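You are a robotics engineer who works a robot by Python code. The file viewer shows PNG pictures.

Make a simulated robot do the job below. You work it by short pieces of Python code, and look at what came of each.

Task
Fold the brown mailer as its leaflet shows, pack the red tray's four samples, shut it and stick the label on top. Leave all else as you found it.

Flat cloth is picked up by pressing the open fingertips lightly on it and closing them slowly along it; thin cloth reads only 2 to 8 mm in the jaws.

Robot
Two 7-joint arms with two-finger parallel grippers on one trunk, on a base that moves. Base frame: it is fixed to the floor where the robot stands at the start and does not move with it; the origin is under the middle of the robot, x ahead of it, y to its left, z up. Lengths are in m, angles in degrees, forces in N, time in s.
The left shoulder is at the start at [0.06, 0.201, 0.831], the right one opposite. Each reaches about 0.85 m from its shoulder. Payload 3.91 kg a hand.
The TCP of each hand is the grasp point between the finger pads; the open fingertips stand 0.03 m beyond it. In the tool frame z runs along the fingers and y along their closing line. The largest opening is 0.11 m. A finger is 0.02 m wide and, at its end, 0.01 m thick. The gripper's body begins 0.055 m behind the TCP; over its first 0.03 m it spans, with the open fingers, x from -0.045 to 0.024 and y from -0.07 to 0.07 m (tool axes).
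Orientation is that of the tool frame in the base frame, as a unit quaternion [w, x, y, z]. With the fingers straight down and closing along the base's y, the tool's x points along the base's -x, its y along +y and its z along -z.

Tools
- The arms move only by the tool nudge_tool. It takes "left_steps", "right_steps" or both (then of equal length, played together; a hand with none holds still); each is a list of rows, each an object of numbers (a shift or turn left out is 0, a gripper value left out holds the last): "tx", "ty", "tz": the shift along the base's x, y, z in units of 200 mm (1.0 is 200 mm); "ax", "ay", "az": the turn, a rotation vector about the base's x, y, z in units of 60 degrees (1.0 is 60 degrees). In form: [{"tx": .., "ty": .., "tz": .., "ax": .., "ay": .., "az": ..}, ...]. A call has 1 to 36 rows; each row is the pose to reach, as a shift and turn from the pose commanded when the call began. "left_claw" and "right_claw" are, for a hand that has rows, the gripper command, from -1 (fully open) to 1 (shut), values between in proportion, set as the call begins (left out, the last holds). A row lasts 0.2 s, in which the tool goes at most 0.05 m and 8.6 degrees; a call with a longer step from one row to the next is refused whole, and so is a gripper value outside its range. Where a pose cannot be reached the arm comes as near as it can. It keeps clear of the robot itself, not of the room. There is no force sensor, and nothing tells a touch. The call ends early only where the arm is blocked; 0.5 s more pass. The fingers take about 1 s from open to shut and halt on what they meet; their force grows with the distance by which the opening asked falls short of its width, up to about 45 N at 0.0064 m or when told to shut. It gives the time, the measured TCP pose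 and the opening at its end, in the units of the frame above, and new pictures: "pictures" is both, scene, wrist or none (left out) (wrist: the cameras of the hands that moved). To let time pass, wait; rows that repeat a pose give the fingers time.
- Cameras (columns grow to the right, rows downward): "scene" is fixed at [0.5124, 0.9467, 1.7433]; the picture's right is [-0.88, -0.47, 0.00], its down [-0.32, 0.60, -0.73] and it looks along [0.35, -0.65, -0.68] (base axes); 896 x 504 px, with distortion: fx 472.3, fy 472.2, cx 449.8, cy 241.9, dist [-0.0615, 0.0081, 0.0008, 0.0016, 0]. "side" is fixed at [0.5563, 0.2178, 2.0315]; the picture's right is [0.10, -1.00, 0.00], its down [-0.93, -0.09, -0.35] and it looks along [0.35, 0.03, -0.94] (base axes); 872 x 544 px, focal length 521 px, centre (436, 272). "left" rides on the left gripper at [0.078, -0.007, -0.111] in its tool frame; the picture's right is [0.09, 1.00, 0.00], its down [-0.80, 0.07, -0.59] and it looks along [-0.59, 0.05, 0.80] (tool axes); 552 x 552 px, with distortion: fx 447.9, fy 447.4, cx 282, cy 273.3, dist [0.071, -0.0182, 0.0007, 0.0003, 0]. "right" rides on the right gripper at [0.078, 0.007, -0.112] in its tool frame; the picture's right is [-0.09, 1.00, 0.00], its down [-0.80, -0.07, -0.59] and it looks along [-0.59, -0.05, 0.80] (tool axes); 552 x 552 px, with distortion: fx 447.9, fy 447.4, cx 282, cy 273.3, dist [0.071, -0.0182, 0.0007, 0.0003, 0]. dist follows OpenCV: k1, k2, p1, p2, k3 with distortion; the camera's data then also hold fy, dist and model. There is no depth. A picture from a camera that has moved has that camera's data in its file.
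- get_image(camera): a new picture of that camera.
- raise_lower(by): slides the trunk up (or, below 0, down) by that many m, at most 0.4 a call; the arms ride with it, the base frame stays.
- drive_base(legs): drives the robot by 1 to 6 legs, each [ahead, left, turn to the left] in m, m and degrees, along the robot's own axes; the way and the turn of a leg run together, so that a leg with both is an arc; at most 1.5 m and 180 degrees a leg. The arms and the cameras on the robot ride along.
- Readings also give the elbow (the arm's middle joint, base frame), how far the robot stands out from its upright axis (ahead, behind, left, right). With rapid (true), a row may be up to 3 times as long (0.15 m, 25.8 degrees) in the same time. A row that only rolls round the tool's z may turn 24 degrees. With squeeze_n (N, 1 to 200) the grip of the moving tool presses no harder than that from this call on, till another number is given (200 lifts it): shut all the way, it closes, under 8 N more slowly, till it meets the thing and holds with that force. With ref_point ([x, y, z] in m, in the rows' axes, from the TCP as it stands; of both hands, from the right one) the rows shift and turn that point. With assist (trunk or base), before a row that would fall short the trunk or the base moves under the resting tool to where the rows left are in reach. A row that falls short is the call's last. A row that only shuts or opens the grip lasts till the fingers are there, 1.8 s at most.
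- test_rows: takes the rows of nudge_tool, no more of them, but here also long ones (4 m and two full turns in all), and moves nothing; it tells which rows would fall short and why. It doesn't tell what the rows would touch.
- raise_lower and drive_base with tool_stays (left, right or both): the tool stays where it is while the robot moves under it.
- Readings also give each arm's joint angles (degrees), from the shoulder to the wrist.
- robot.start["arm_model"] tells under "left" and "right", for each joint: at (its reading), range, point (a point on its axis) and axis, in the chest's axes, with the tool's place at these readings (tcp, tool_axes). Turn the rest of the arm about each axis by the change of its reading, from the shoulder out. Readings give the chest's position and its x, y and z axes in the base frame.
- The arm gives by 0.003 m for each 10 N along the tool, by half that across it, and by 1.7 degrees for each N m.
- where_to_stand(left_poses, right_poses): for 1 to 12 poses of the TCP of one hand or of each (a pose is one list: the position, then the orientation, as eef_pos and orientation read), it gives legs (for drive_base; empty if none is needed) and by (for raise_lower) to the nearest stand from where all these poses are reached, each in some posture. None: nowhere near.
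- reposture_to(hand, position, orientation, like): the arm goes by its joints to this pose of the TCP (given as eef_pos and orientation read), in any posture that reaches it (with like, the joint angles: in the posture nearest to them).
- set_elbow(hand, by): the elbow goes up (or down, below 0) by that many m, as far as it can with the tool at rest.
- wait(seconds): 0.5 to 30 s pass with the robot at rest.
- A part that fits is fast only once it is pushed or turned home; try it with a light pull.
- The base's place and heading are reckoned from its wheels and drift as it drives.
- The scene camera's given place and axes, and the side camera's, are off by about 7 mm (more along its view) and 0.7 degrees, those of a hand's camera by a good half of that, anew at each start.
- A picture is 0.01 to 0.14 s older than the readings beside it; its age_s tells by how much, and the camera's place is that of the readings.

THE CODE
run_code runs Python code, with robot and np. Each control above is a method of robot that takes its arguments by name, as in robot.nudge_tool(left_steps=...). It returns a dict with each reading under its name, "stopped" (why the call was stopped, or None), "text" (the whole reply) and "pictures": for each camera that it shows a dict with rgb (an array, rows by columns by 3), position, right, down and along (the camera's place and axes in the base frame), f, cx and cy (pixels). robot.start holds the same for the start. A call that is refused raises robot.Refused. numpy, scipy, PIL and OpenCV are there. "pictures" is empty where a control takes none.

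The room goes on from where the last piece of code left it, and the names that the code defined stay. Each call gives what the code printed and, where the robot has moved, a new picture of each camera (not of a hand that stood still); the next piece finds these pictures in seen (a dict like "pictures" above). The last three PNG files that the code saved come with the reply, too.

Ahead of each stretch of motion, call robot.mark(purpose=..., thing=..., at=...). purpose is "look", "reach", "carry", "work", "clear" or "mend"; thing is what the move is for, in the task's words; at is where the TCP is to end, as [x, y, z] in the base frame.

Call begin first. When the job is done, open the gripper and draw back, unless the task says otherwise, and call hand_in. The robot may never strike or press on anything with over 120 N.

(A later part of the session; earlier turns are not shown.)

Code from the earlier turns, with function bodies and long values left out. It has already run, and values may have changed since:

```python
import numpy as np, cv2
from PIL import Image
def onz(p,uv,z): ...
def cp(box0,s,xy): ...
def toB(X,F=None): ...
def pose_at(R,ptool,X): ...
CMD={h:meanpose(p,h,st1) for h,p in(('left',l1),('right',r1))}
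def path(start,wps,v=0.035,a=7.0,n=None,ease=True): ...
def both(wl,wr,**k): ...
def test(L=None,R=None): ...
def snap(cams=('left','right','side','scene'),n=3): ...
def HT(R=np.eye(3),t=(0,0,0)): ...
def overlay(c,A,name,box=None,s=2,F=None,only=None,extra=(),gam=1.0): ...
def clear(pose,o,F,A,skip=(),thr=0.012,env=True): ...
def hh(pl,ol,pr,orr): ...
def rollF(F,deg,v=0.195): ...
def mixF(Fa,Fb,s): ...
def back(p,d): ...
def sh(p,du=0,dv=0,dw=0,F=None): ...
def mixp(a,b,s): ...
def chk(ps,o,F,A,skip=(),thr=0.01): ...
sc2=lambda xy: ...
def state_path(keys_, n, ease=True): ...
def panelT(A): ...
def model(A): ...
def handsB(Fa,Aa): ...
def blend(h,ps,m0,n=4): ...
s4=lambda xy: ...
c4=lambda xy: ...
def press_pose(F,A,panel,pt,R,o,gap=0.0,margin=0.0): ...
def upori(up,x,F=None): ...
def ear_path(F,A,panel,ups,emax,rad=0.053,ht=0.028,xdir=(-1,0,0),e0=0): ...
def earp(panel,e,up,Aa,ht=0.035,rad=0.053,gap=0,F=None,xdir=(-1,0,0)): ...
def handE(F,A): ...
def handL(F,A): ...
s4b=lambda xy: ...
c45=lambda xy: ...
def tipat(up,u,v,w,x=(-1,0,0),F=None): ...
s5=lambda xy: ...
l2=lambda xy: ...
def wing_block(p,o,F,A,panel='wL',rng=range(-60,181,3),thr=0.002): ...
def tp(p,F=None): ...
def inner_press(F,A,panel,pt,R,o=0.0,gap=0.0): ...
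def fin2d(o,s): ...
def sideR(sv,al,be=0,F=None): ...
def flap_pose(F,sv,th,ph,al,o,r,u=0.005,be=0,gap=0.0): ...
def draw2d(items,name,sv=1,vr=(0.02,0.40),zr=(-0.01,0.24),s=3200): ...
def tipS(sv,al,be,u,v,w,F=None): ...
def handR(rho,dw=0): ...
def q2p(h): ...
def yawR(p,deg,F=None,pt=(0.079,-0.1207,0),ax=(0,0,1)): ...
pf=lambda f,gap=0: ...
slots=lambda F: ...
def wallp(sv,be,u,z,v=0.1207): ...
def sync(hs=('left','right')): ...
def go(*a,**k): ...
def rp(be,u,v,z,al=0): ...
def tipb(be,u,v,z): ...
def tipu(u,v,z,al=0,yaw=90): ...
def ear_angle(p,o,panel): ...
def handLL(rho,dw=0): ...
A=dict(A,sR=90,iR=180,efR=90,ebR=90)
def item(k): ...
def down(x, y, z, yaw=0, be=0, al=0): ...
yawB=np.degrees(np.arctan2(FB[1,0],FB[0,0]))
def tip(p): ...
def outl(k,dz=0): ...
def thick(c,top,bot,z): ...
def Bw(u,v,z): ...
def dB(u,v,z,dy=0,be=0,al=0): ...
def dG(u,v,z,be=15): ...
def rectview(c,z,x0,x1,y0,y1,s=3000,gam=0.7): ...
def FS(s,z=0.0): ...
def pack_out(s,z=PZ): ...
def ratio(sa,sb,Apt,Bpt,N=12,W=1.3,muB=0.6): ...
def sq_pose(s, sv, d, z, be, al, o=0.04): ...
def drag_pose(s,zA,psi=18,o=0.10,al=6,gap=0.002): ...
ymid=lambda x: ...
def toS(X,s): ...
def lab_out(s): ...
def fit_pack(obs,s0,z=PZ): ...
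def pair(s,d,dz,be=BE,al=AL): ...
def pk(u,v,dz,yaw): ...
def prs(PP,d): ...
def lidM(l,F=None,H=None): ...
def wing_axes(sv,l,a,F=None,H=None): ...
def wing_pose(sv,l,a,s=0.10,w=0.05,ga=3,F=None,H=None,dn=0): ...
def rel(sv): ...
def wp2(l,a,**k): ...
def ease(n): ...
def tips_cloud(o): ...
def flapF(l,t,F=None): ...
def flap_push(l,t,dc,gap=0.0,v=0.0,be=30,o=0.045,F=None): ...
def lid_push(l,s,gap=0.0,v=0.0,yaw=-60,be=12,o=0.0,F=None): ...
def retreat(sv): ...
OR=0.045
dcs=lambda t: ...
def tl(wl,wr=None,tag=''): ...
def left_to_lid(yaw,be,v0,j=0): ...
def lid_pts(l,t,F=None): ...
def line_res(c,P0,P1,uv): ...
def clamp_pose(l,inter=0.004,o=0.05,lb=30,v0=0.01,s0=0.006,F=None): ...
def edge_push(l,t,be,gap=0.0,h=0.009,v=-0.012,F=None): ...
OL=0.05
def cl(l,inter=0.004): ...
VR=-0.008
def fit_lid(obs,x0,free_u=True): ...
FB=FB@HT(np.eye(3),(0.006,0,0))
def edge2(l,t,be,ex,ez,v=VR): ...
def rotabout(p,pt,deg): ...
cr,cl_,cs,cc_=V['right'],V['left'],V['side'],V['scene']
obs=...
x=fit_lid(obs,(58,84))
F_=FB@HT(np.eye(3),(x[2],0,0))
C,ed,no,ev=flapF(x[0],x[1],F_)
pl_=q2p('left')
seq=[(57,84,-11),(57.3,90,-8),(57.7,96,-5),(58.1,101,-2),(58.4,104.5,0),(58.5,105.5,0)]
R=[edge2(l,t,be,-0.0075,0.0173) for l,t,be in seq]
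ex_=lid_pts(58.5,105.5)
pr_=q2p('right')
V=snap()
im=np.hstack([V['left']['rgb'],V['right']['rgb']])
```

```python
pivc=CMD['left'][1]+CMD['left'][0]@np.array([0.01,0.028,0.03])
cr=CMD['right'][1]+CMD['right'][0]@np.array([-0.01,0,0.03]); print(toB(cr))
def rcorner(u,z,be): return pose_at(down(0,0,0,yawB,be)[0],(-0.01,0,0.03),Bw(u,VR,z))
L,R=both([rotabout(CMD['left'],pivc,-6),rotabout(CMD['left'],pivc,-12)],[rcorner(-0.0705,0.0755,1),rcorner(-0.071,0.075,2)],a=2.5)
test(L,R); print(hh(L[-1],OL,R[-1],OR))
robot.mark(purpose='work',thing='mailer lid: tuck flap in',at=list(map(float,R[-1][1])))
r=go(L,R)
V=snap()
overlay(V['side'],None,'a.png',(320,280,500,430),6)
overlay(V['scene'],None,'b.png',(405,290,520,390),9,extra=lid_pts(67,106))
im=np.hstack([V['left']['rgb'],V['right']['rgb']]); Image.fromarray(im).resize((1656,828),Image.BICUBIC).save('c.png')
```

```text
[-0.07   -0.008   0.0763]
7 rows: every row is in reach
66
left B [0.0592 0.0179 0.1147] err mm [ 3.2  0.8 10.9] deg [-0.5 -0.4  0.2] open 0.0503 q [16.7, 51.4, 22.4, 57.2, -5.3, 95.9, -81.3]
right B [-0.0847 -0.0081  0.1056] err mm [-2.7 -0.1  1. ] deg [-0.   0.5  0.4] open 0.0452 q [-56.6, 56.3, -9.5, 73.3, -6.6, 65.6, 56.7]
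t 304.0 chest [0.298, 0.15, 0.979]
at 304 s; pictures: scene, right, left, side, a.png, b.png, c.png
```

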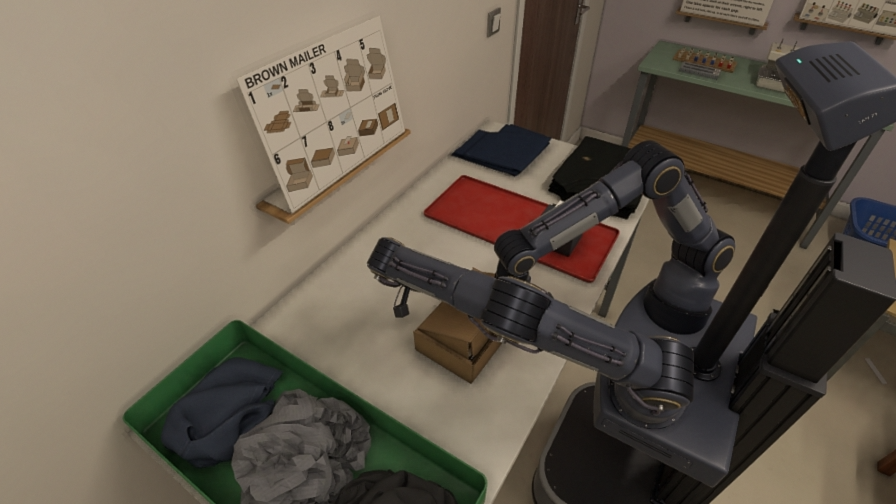

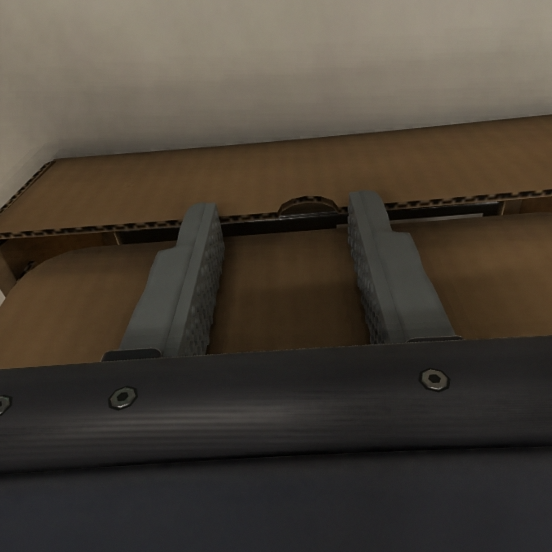

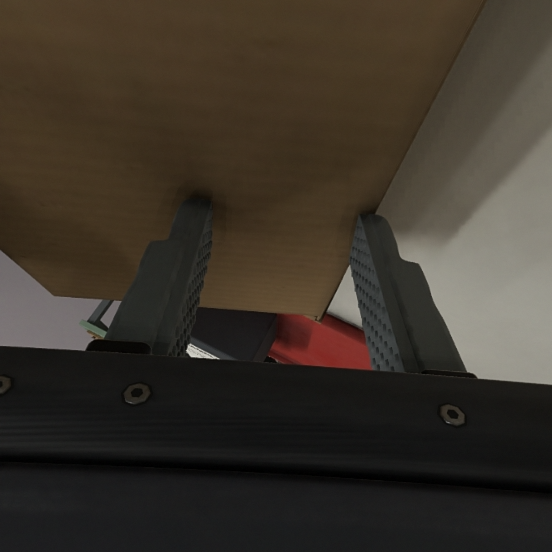

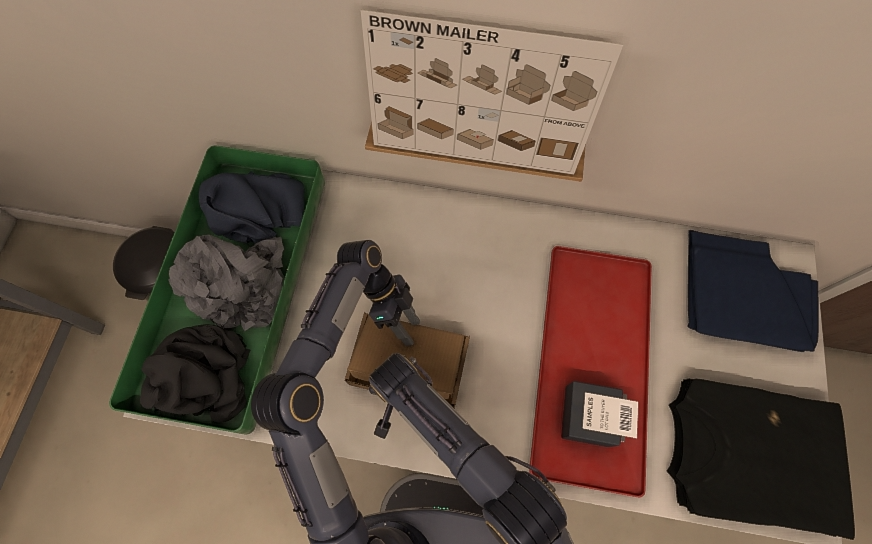

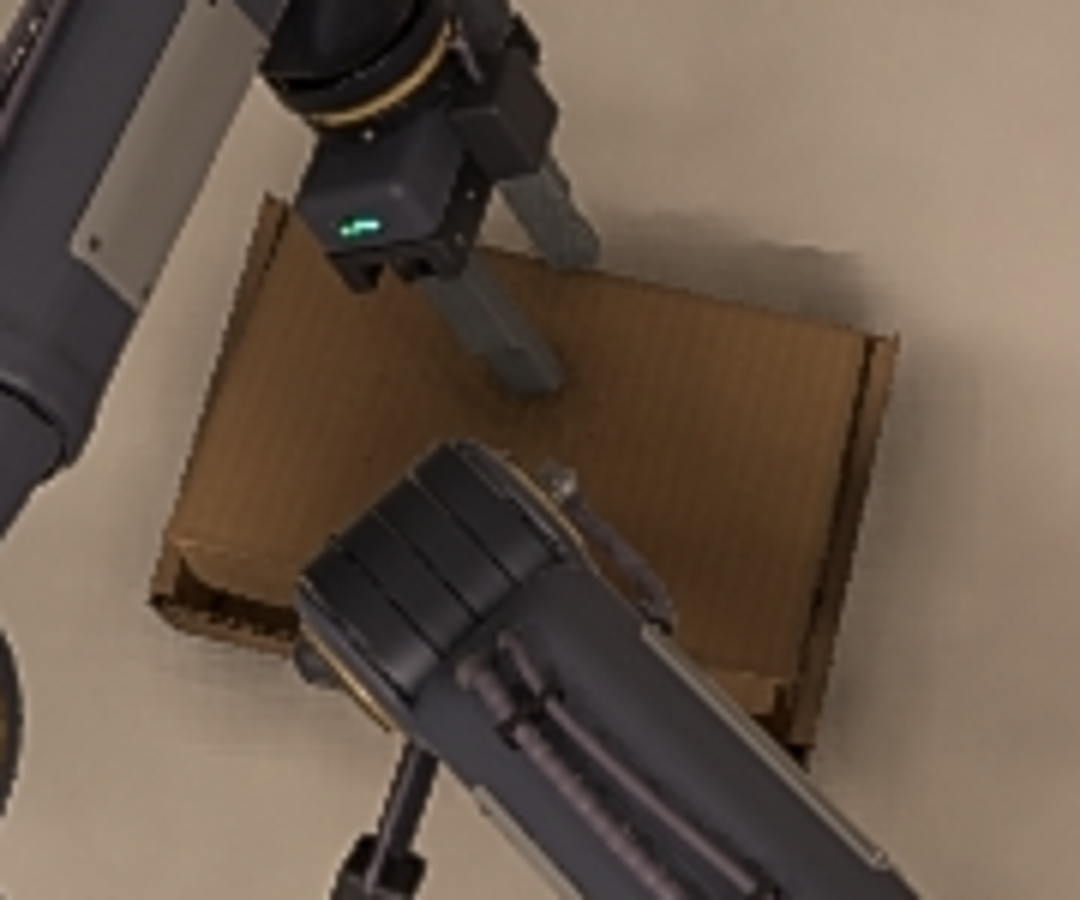

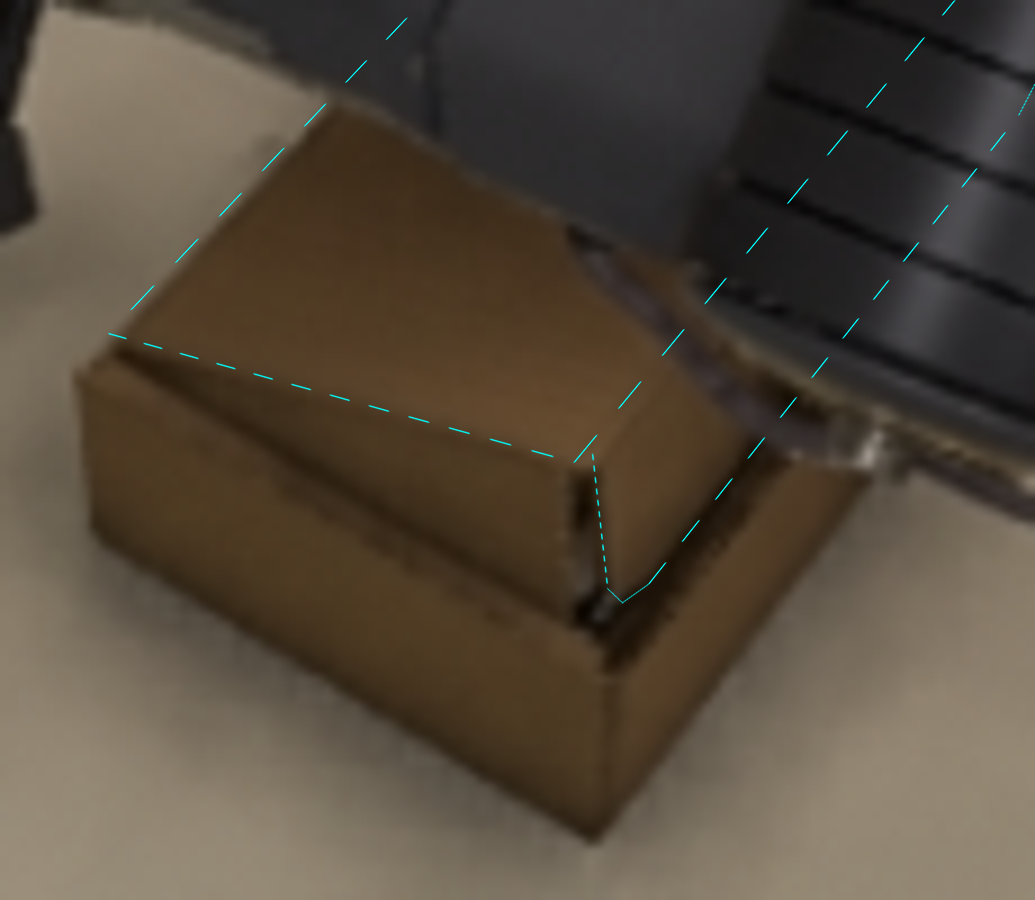

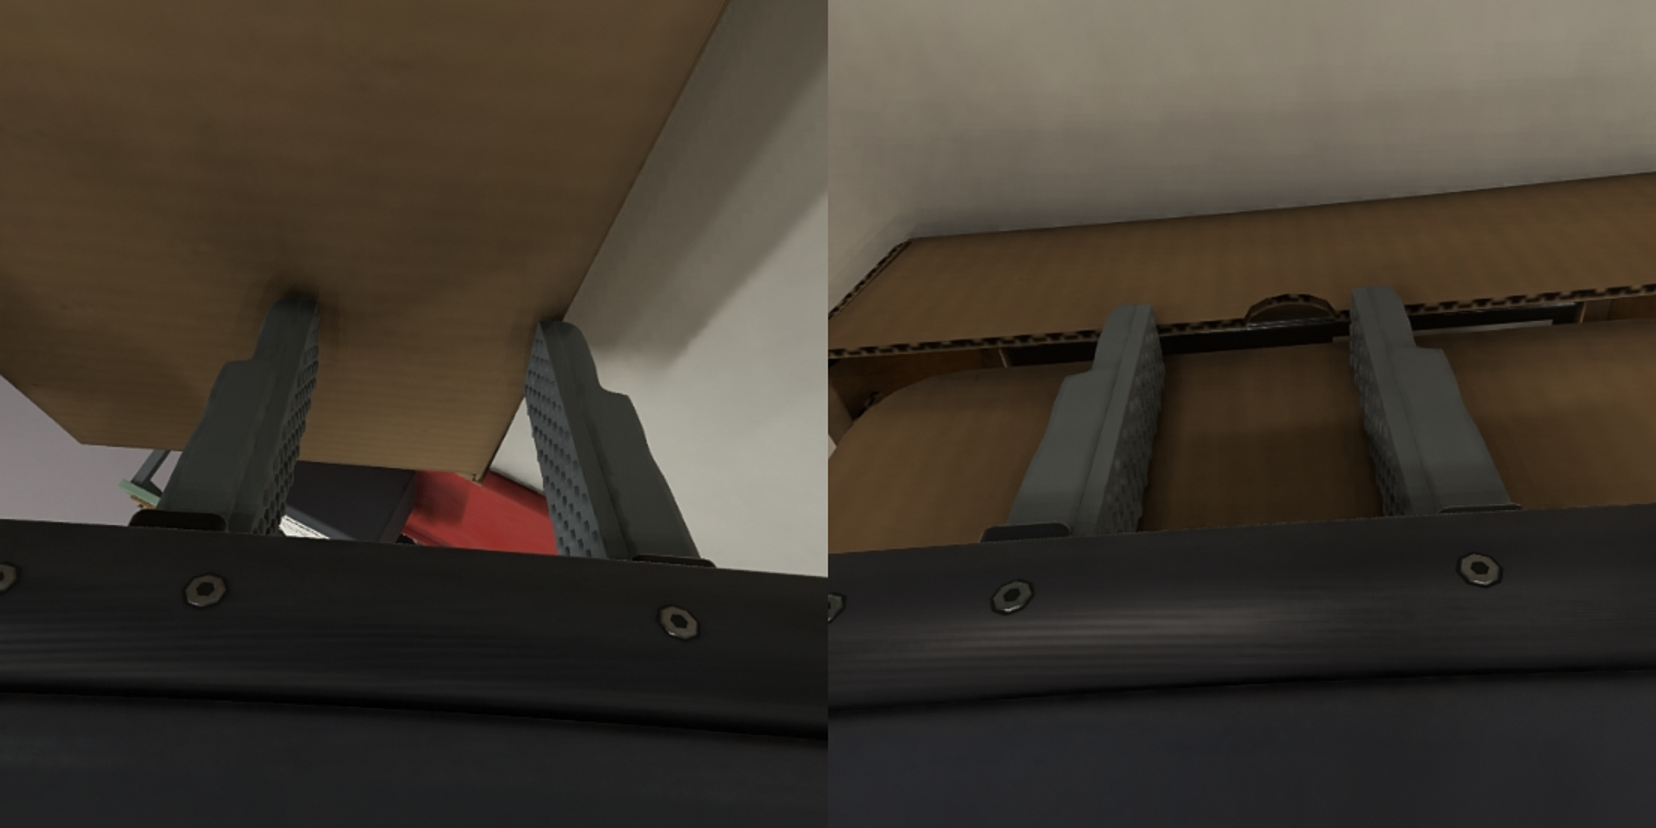

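```python
ex=[Bw(-0.0803,-0.12,0.0723),Bw(-0.0803,0.12,0.0723)]
overlay(V['right'],None,'a.png',(0,130,552,380),2.8,extra=lid_pts(66,106)+[ex],gam=0.6)
c=V['right']; print(toB(c['position']))
```

```text
[-0.1669 -0.0032  0.2136]
at 304 s; pictures: a.png
```

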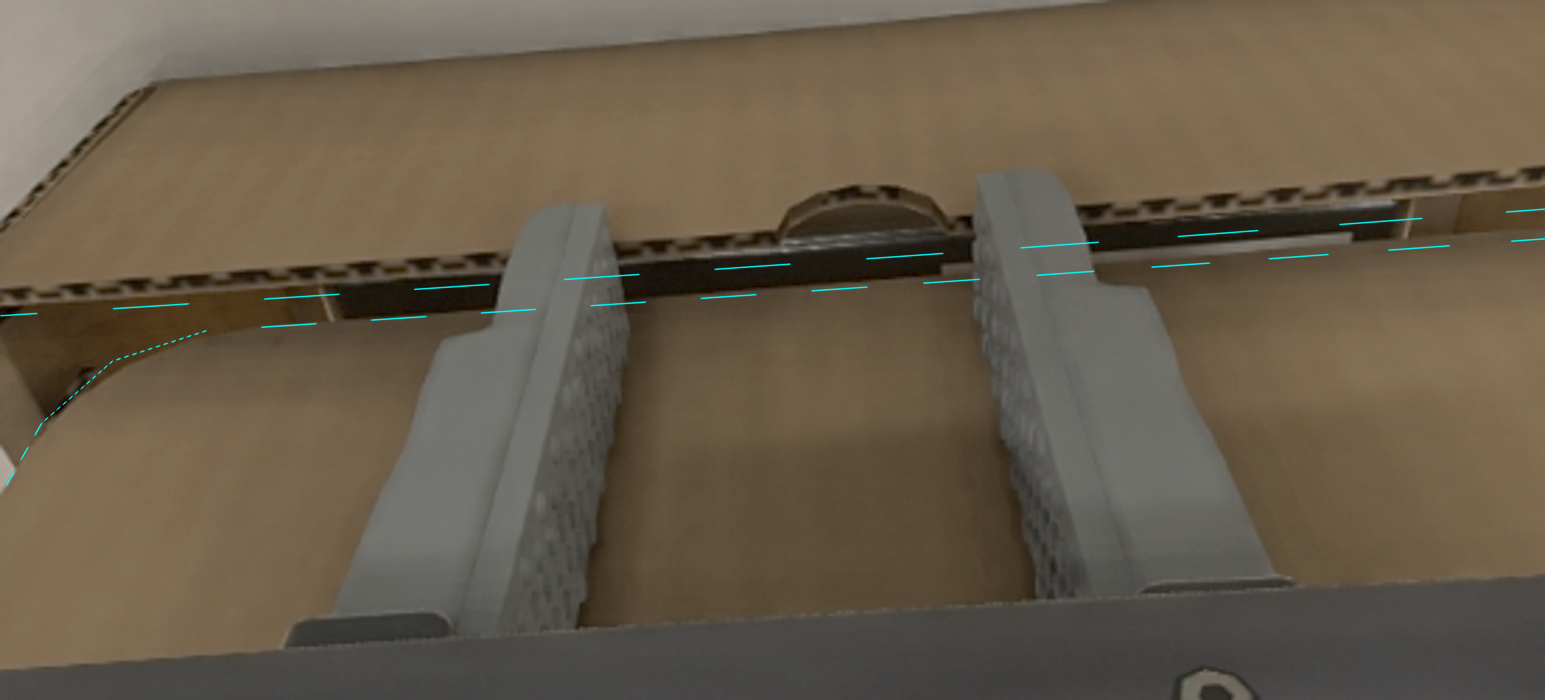

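```python
L,R=both([rotabout(CMD['left'],pivc,-6),rotabout(CMD['left'],pivc,-12)],[rcorner(-0.0735,0.0755,4),rcorner(-0.077,0.077,7)],a=3)
test(L,R); print(hh(L[-1],OL,R[-1],OR))
robot.mark(purpose='work',thing='mailer lid: tuck flap in',at=list(map(float,R[-1][1])))
r=go(L,R)
V=snap()
overlay(V['side'],None,'a.png',(320,280,500,430),6)
overlay(V['scene'],None,'b.png',(405,290,520,390),9,extra=lid_pts(78,98))
im=np.hstack([V['left']['rgb'],V['right']['rgb']]); Image.fromarray(im).resize((1656,828),Image.BICUBIC).save('c.png')
```

```text
6 rows: every row is in reach
57
left B [0.0502 0.0186 0.111 ] err mm [ 2.1  1.5 10.8] deg [-0.4 -0.4  0. ] open 0.0503 q [20.6, 43.8, 24.5, 70.5, -5.8, 80.5, -87.3]
right B [-0.0939 -0.0075  0.1066] err mm [-3.3  0.5  1. ] deg [0.1 0.3 0.3] open 0.0452 q [-60.5, 54.5, -11.5, 77.6, -9.3, 61.0, 60.3]
t 305.5 chest [0.2977, 0.15, 0.9789]
at 306 s; pictures: scene, right, left, side, a.png, b.png, c.png
```

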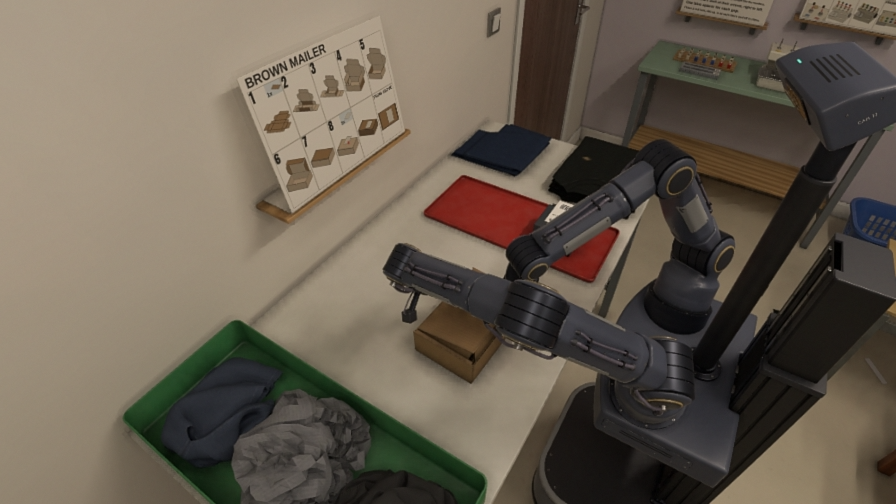

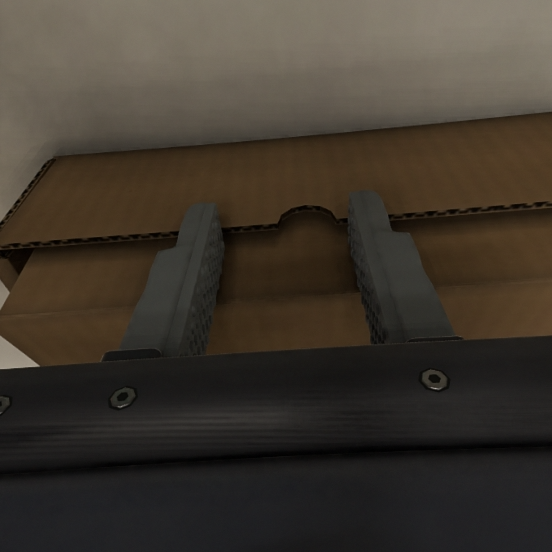

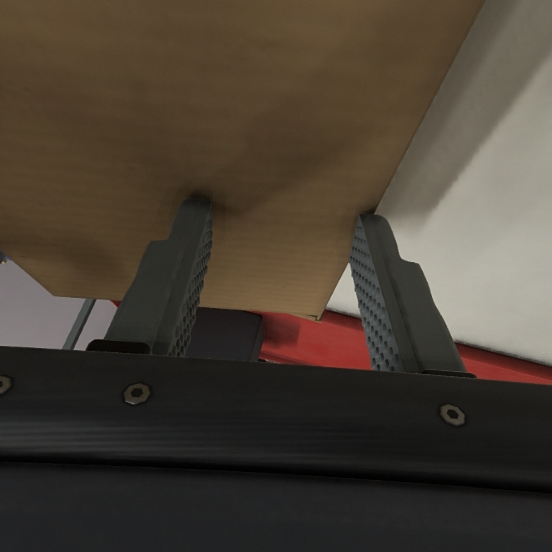

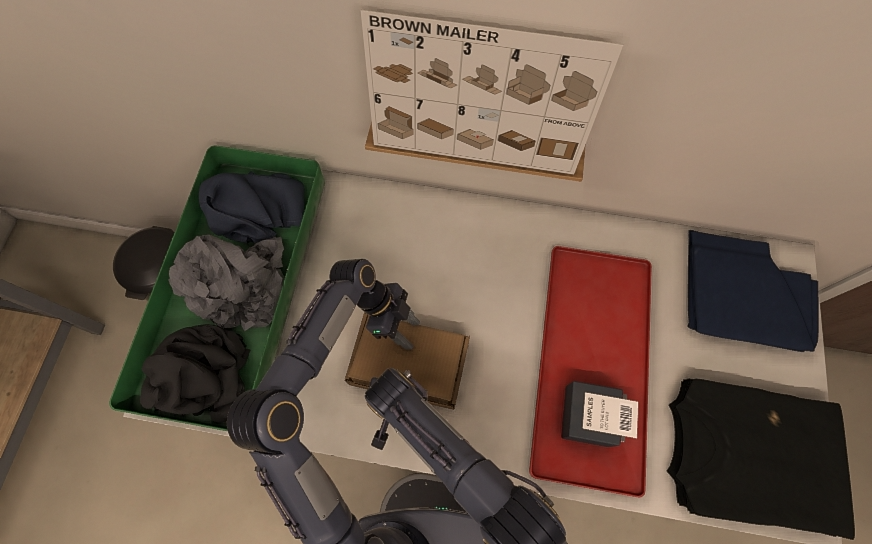

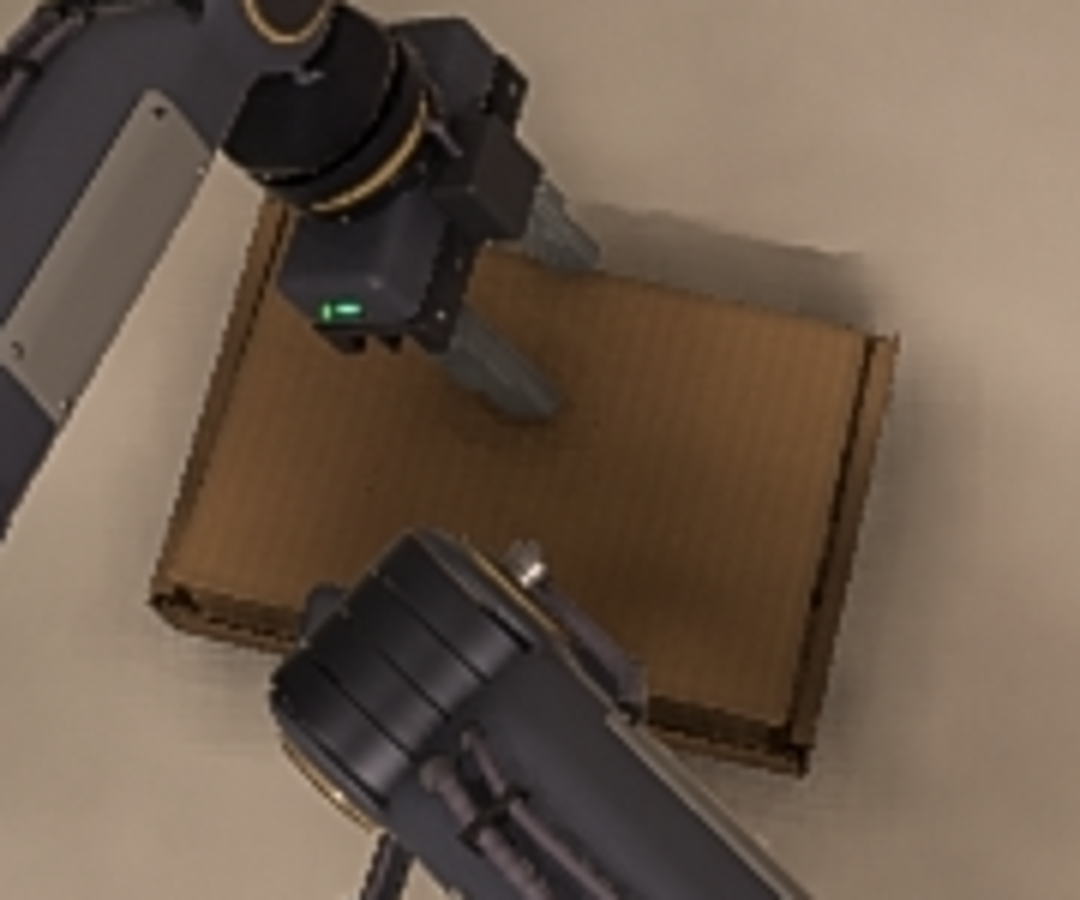

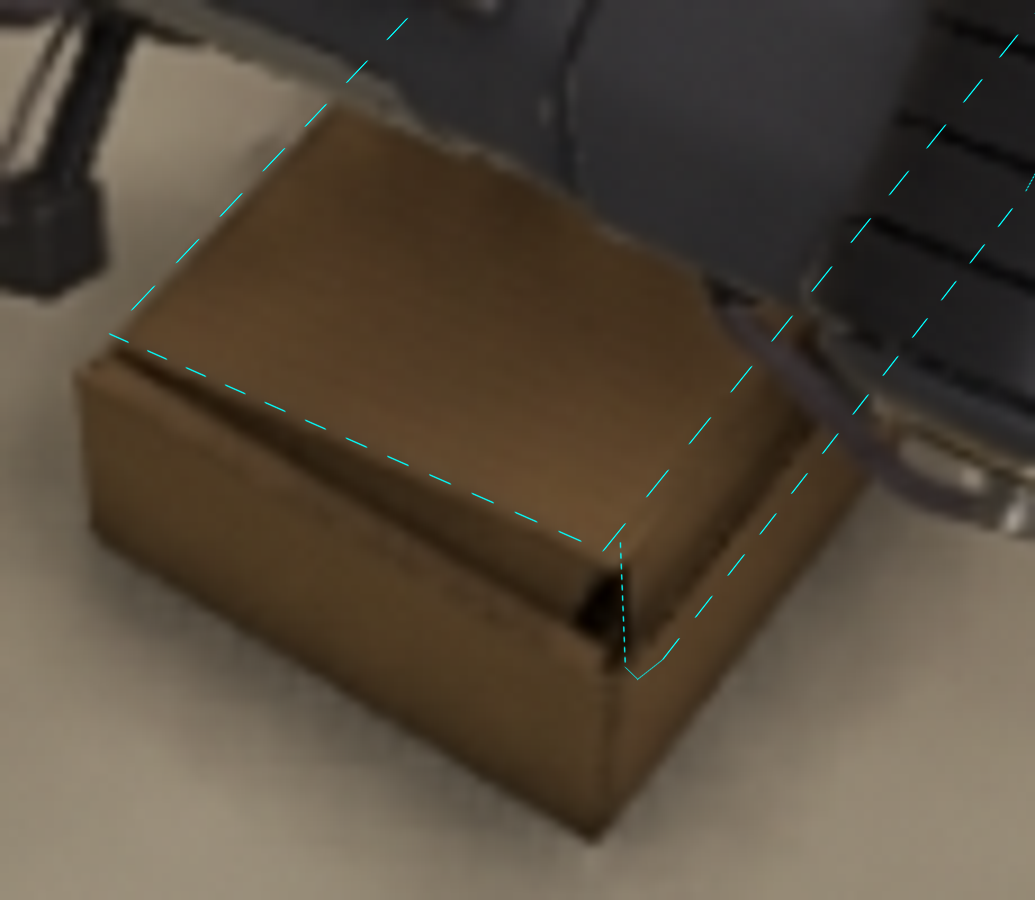

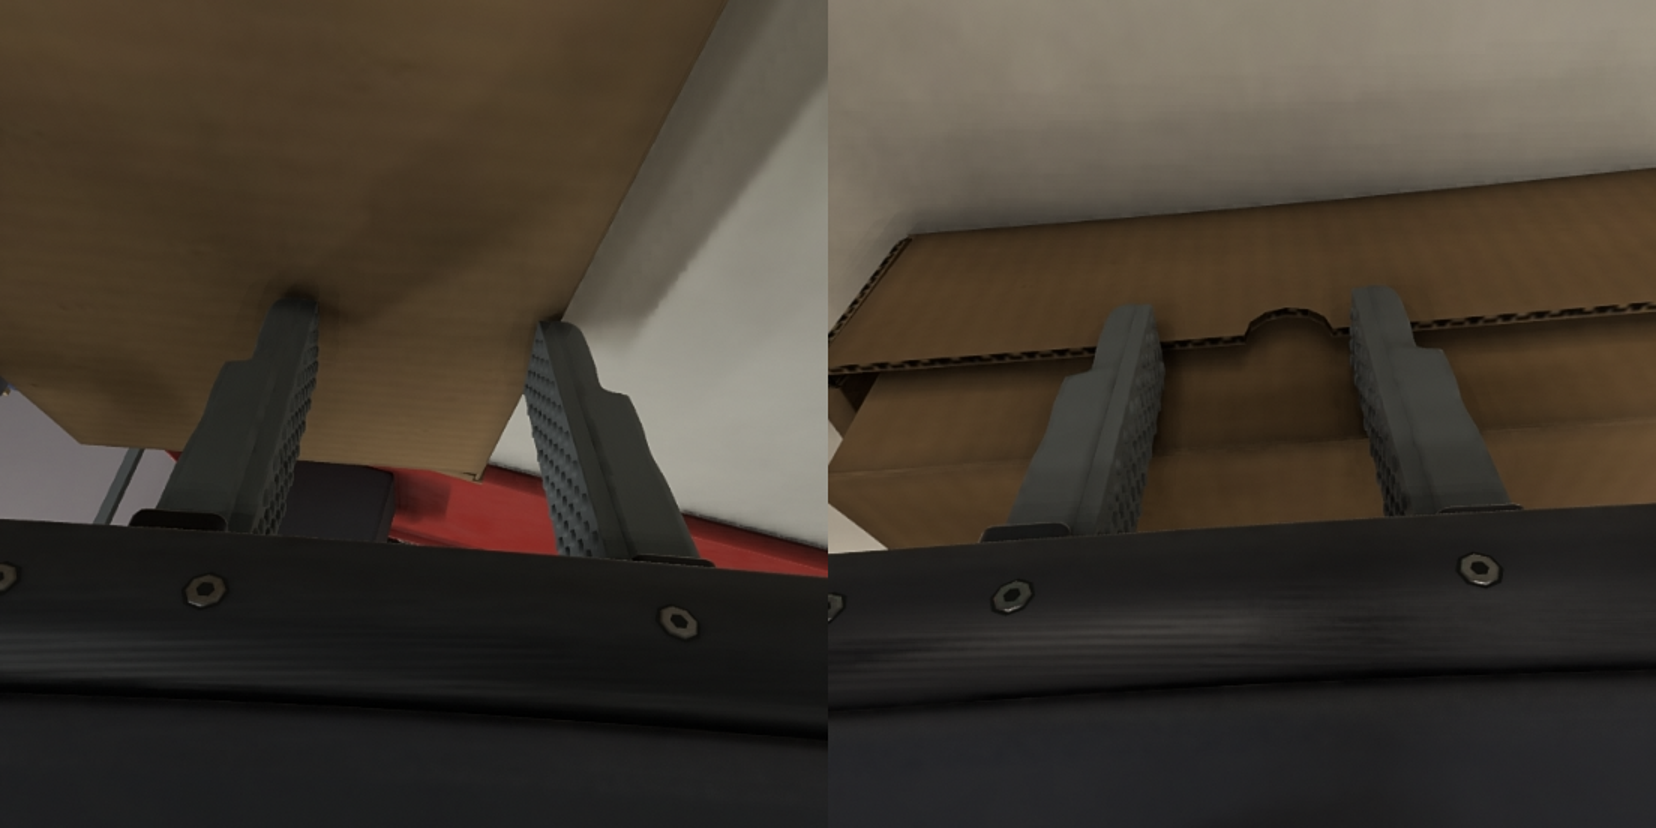

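```python
def rnear(u,z,be,v=VR): return pose_at(down(0,0,0,yawB,be)[0],(0.01,0,0.03),Bw(u,v,z))
wr=[rcorner(-0.086,0.088,11),rcorner(-0.086,0.108,15),rnear(-0.085,0.112,16),rnear(-0.069,0.106,16),rnear(-0.068,0.095,16)]
R1=path(CMD['right'],wr,v=0.014,a=4)
R2=path(wr[-1],[rnear(-0.070,0.0705,16)],v=0.006,n=5,ease=False)
L2=path(CMD['left'],[rotabout(CMD['left'],pivc,-9)],n=5,ease=False)
R=R1[:-1]+R2; L=[CMD['left']]*(len(R1)-1)+L2
test(L,R); print([hh(a,OL,b,OR) for a,b in zip(L,R)])
for p in R: print(toB(tip(p)).round(4))
```

```text
12 rows: every row is in reach
[63, 73, 83, 84, 73, 59, 55, 48, 45, 42, 38, 35]
[-0.0909 -0.008   0.0786]
[-0.0958 -0.008   0.0861]
[-0.0961 -0.008   0.1008]
[-0.0911 -0.008   0.1102]
[-0.0756 -0.008   0.1148]
[-0.0612 -0.008   0.1108]
[-0.0586 -0.008   0.1034]
[-0.0588 -0.008   0.0929]
[-0.0592 -0.008   0.088 ]
[-0.0596 -0.008   0.0831]
[-0.06   -0.008   0.0782]
[-0.0604 -0.008   0.0733]
at 306 s; pictures: scene, side
```

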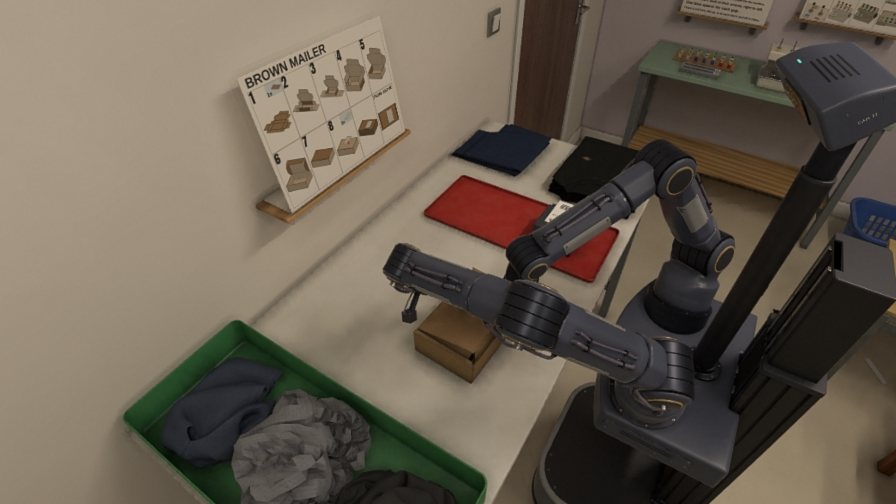

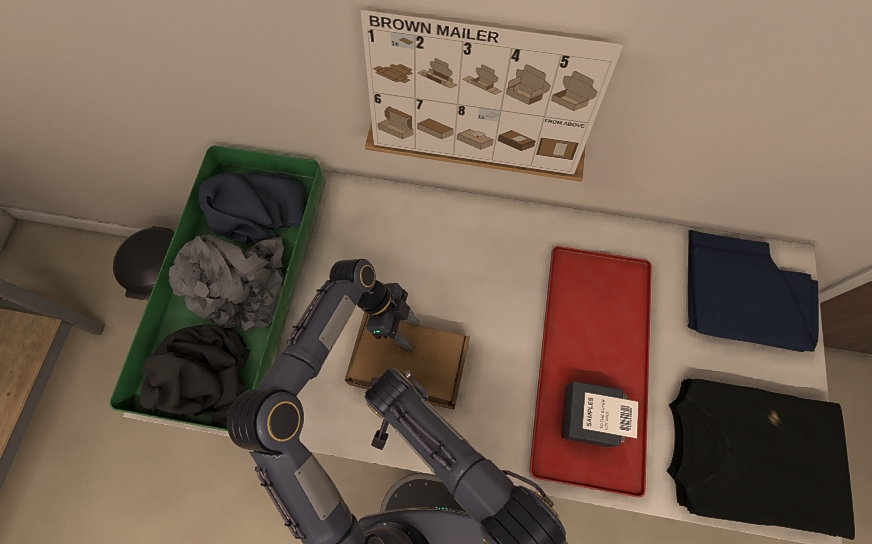

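```python
R=R1[:-1]+path(R1[-2],[rnear(-0.070,0.0705,16)],n=6,ease=True)
for p in R: print(toB(tip(p)).round(4))
robot.mark(purpose='work',thing='mailer lid: press shut',at=list(map(float,R[-1][1])))
r=go(None,R)
V=snap()
overlay(V['side'],None,'a.png',(320,280,500,430),6)
overlay(V['scene'],None,'b.png',(405,290,520,390),9,extra=lid_pts(90,90)[:1])
im=np.hstack([V['left']['rgb'],V['right']['rgb']]); Image.fromarray(im).resize((1656,828),Image.BICUBIC).save('c.png')
```

```text
[-0.0909 -0.008   0.0786]
[-0.0958 -0.008   0.0861]
[-0.0961 -0.008   0.1008]
[-0.0911 -0.008   0.1102]
[-0.0756 -0.008   0.1148]
[-0.0612 -0.008   0.1108]
[-0.0586 -0.008   0.1034]
[-0.0587 -0.008   0.1009]
[-0.0591 -0.008   0.0955]
[-0.0595 -0.008   0.0883]
[-0.0599 -0.008   0.0811]
[-0.0602 -0.008   0.0758]
[-0.0604 -0.008   0.0733]
left B [0.0497 0.0185 0.1105] err mm [ 1.6  1.4 10.3] deg [-0.4 -0.8  0.2] open 0.0503 q [20.7, 43.6, 24.5, 71.0, -5.9, 80.1, -87.3]
right B [-0.0713 -0.0081  0.1043] err mm [-2.6 -0.1  2.2] deg [0.  0.1 0.1] open 0.0451 q [-64.1, 55.1, -15.9, 79.6, -14.9, 54.6, 64.3]
t 308.4 chest [0.2979, 0.1499, 0.979]
at 308 s; pictures: scene, right, side, a.png, b.png, c.png
```

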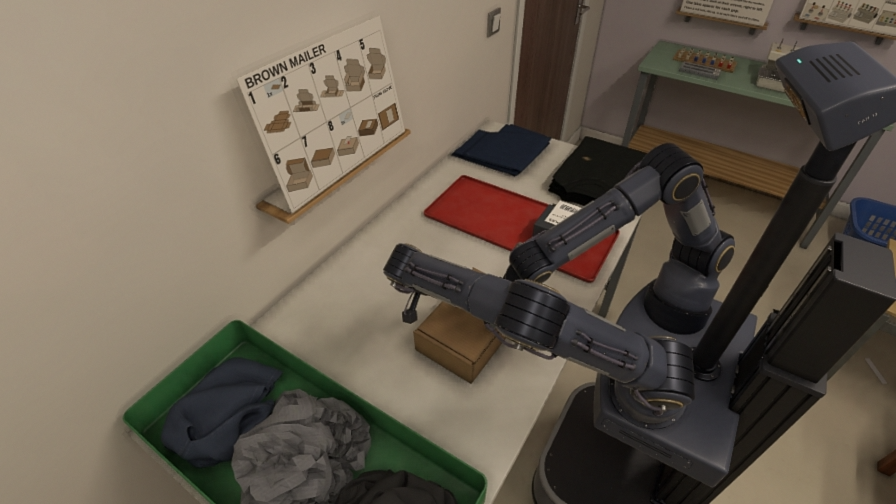

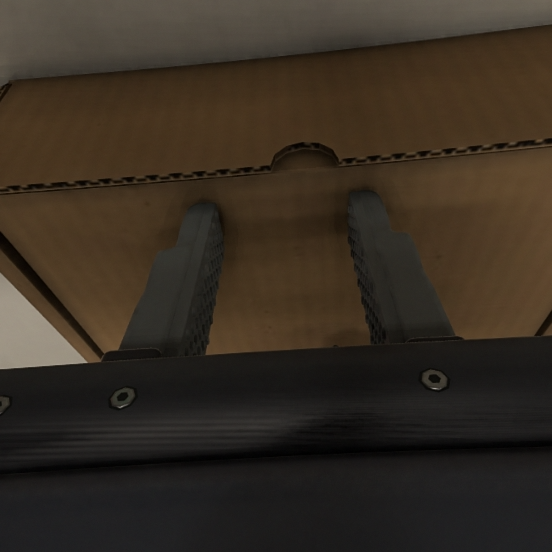

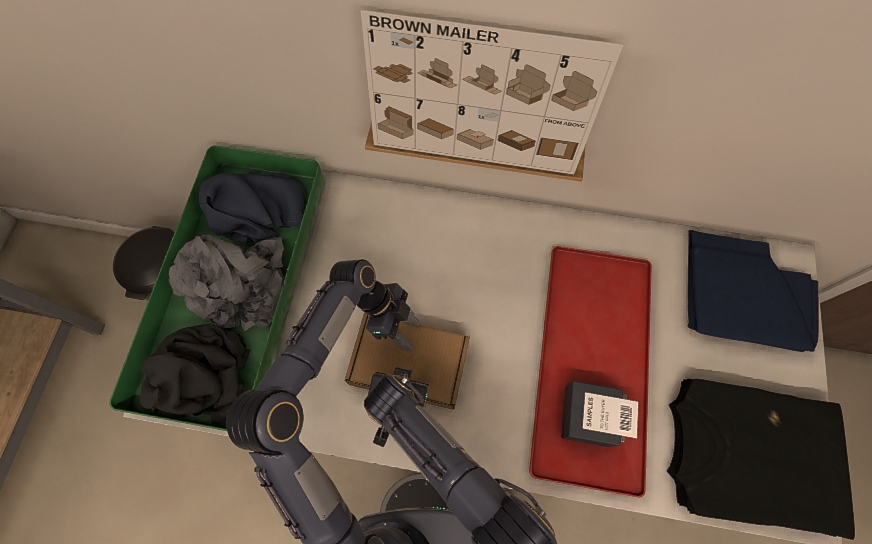

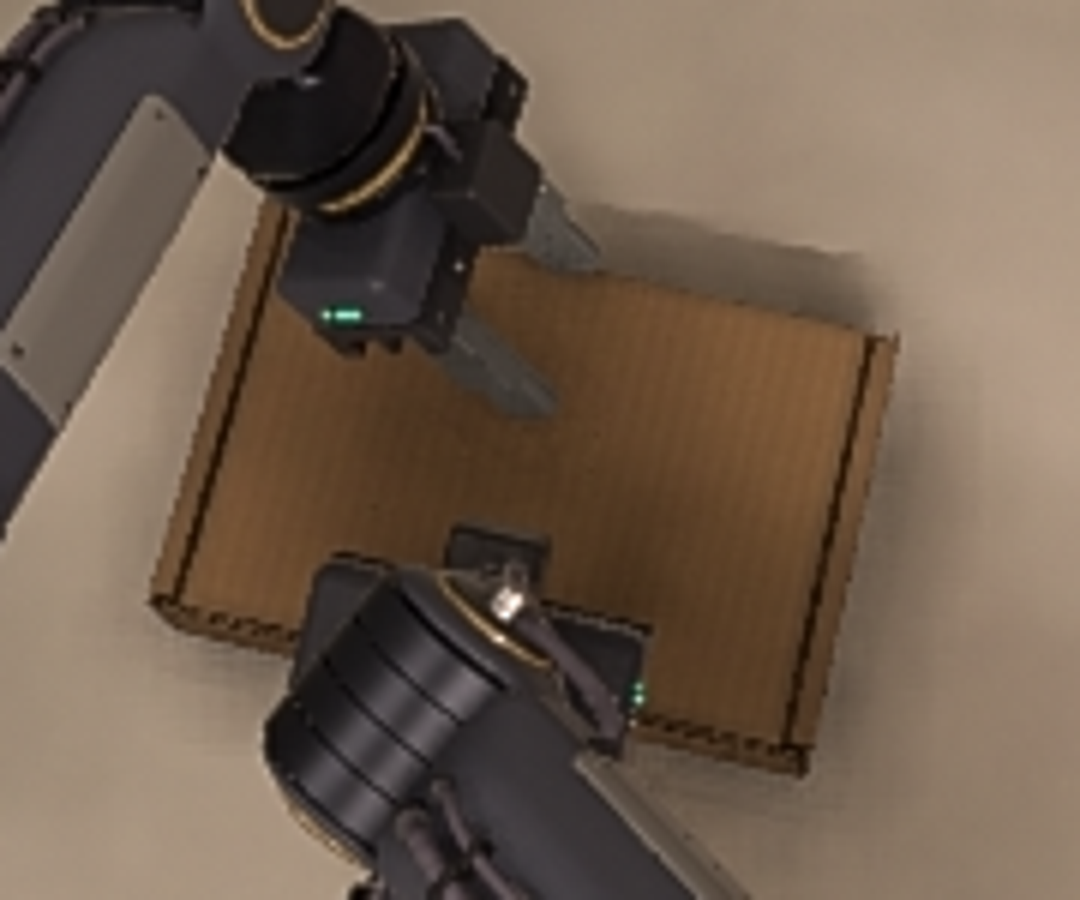

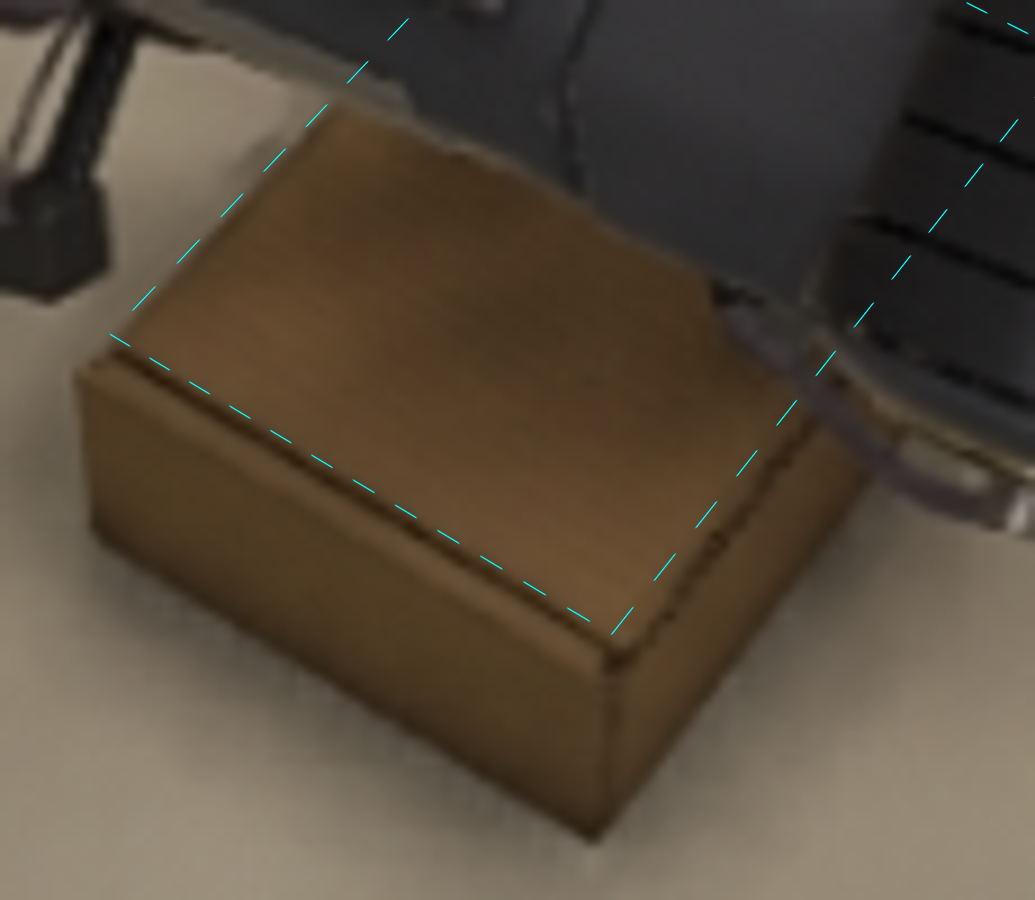

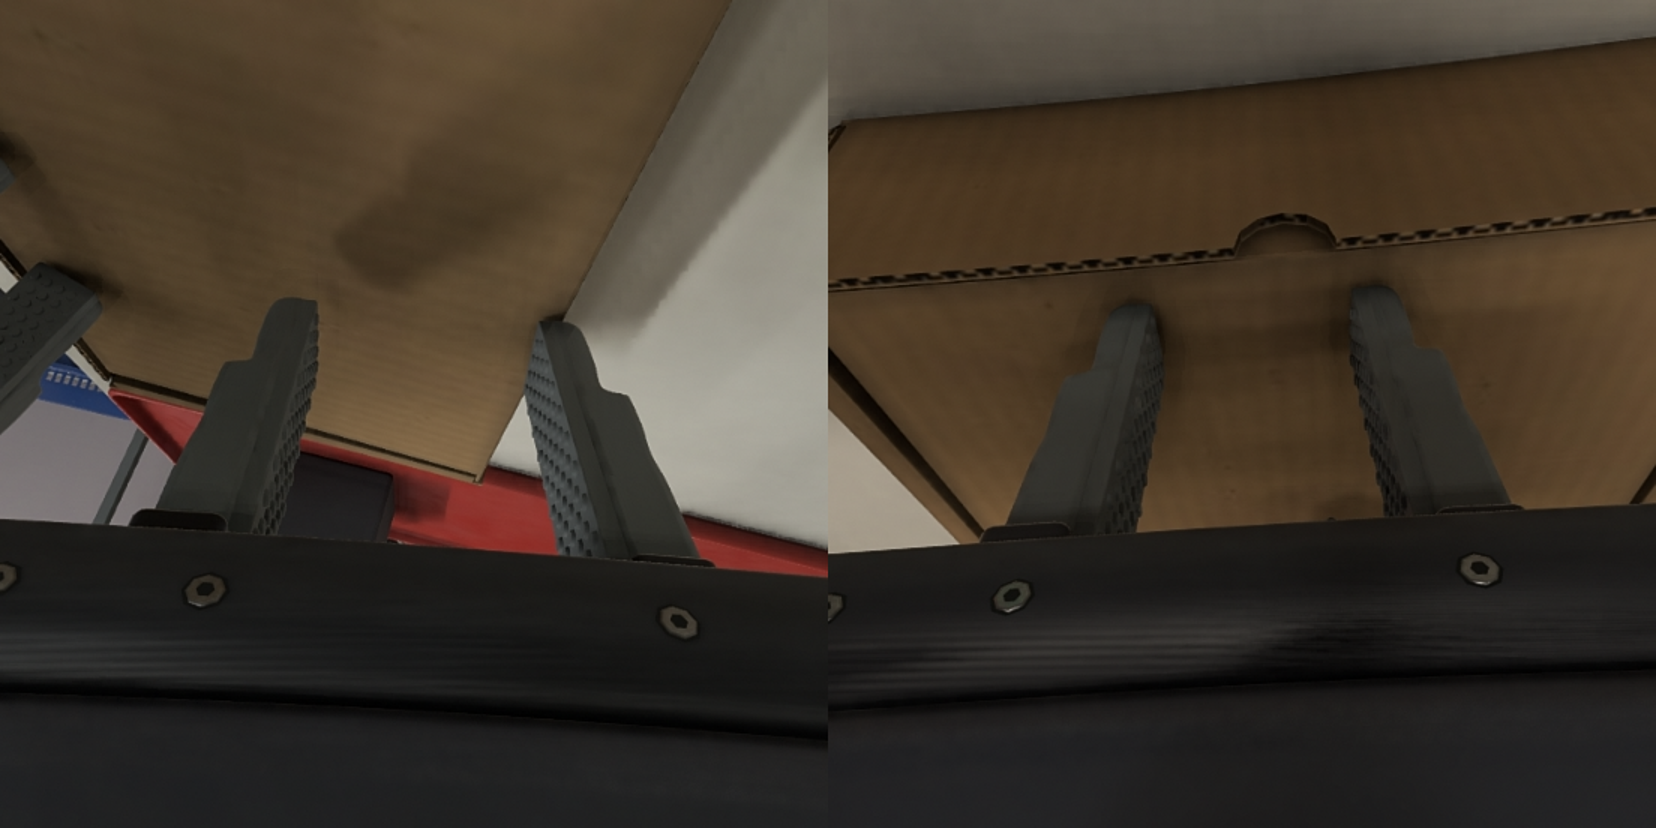

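```python
R=path(CMD['right'],[sh(CMD['right'],-0.004,-0.002,0.02),sh(CMD['right'],-0.012,-0.012,0.05)],v=0.02)
robot.mark(purpose='clear',thing='mailer lid',at=list(map(float,R[-1][1])))
r=go(None,R)
V=snap()
overlay(V['side'],None,'a.png',(320,280,500,430),6)
overlay(V['scene'],None,'b.png',(405,290,520,390),9,extra=lid_pts(90,90)[:1])
im=np.hstack([V['left']['rgb'],V['right']['rgb']]); Image.fromarray(im).resize((1656,828),Image.BICUBIC).save('c.png')
```

```text
left B [0.0498 0.0185 0.1105] err mm [ 1.7  1.5 10.3] deg [-0.4 -0.7  0.2] open 0.0503 q [20.7, 43.6, 24.5, 70.9, -5.9, 80.1, -87.3]
right B [-0.0825 -0.0205  0.155 ] err mm [-1.9 -0.5  2.9] deg [0.  0.1 0.1] open 0.0452 q [-65.7, 49.0, -16.0, 80.0, -15.0, 60.4, 63.4]
t 309.9 chest [0.2979, 0.1499, 0.979]
at 310 s; pictures: scene, right, side, a.png, b.png, c.png
```

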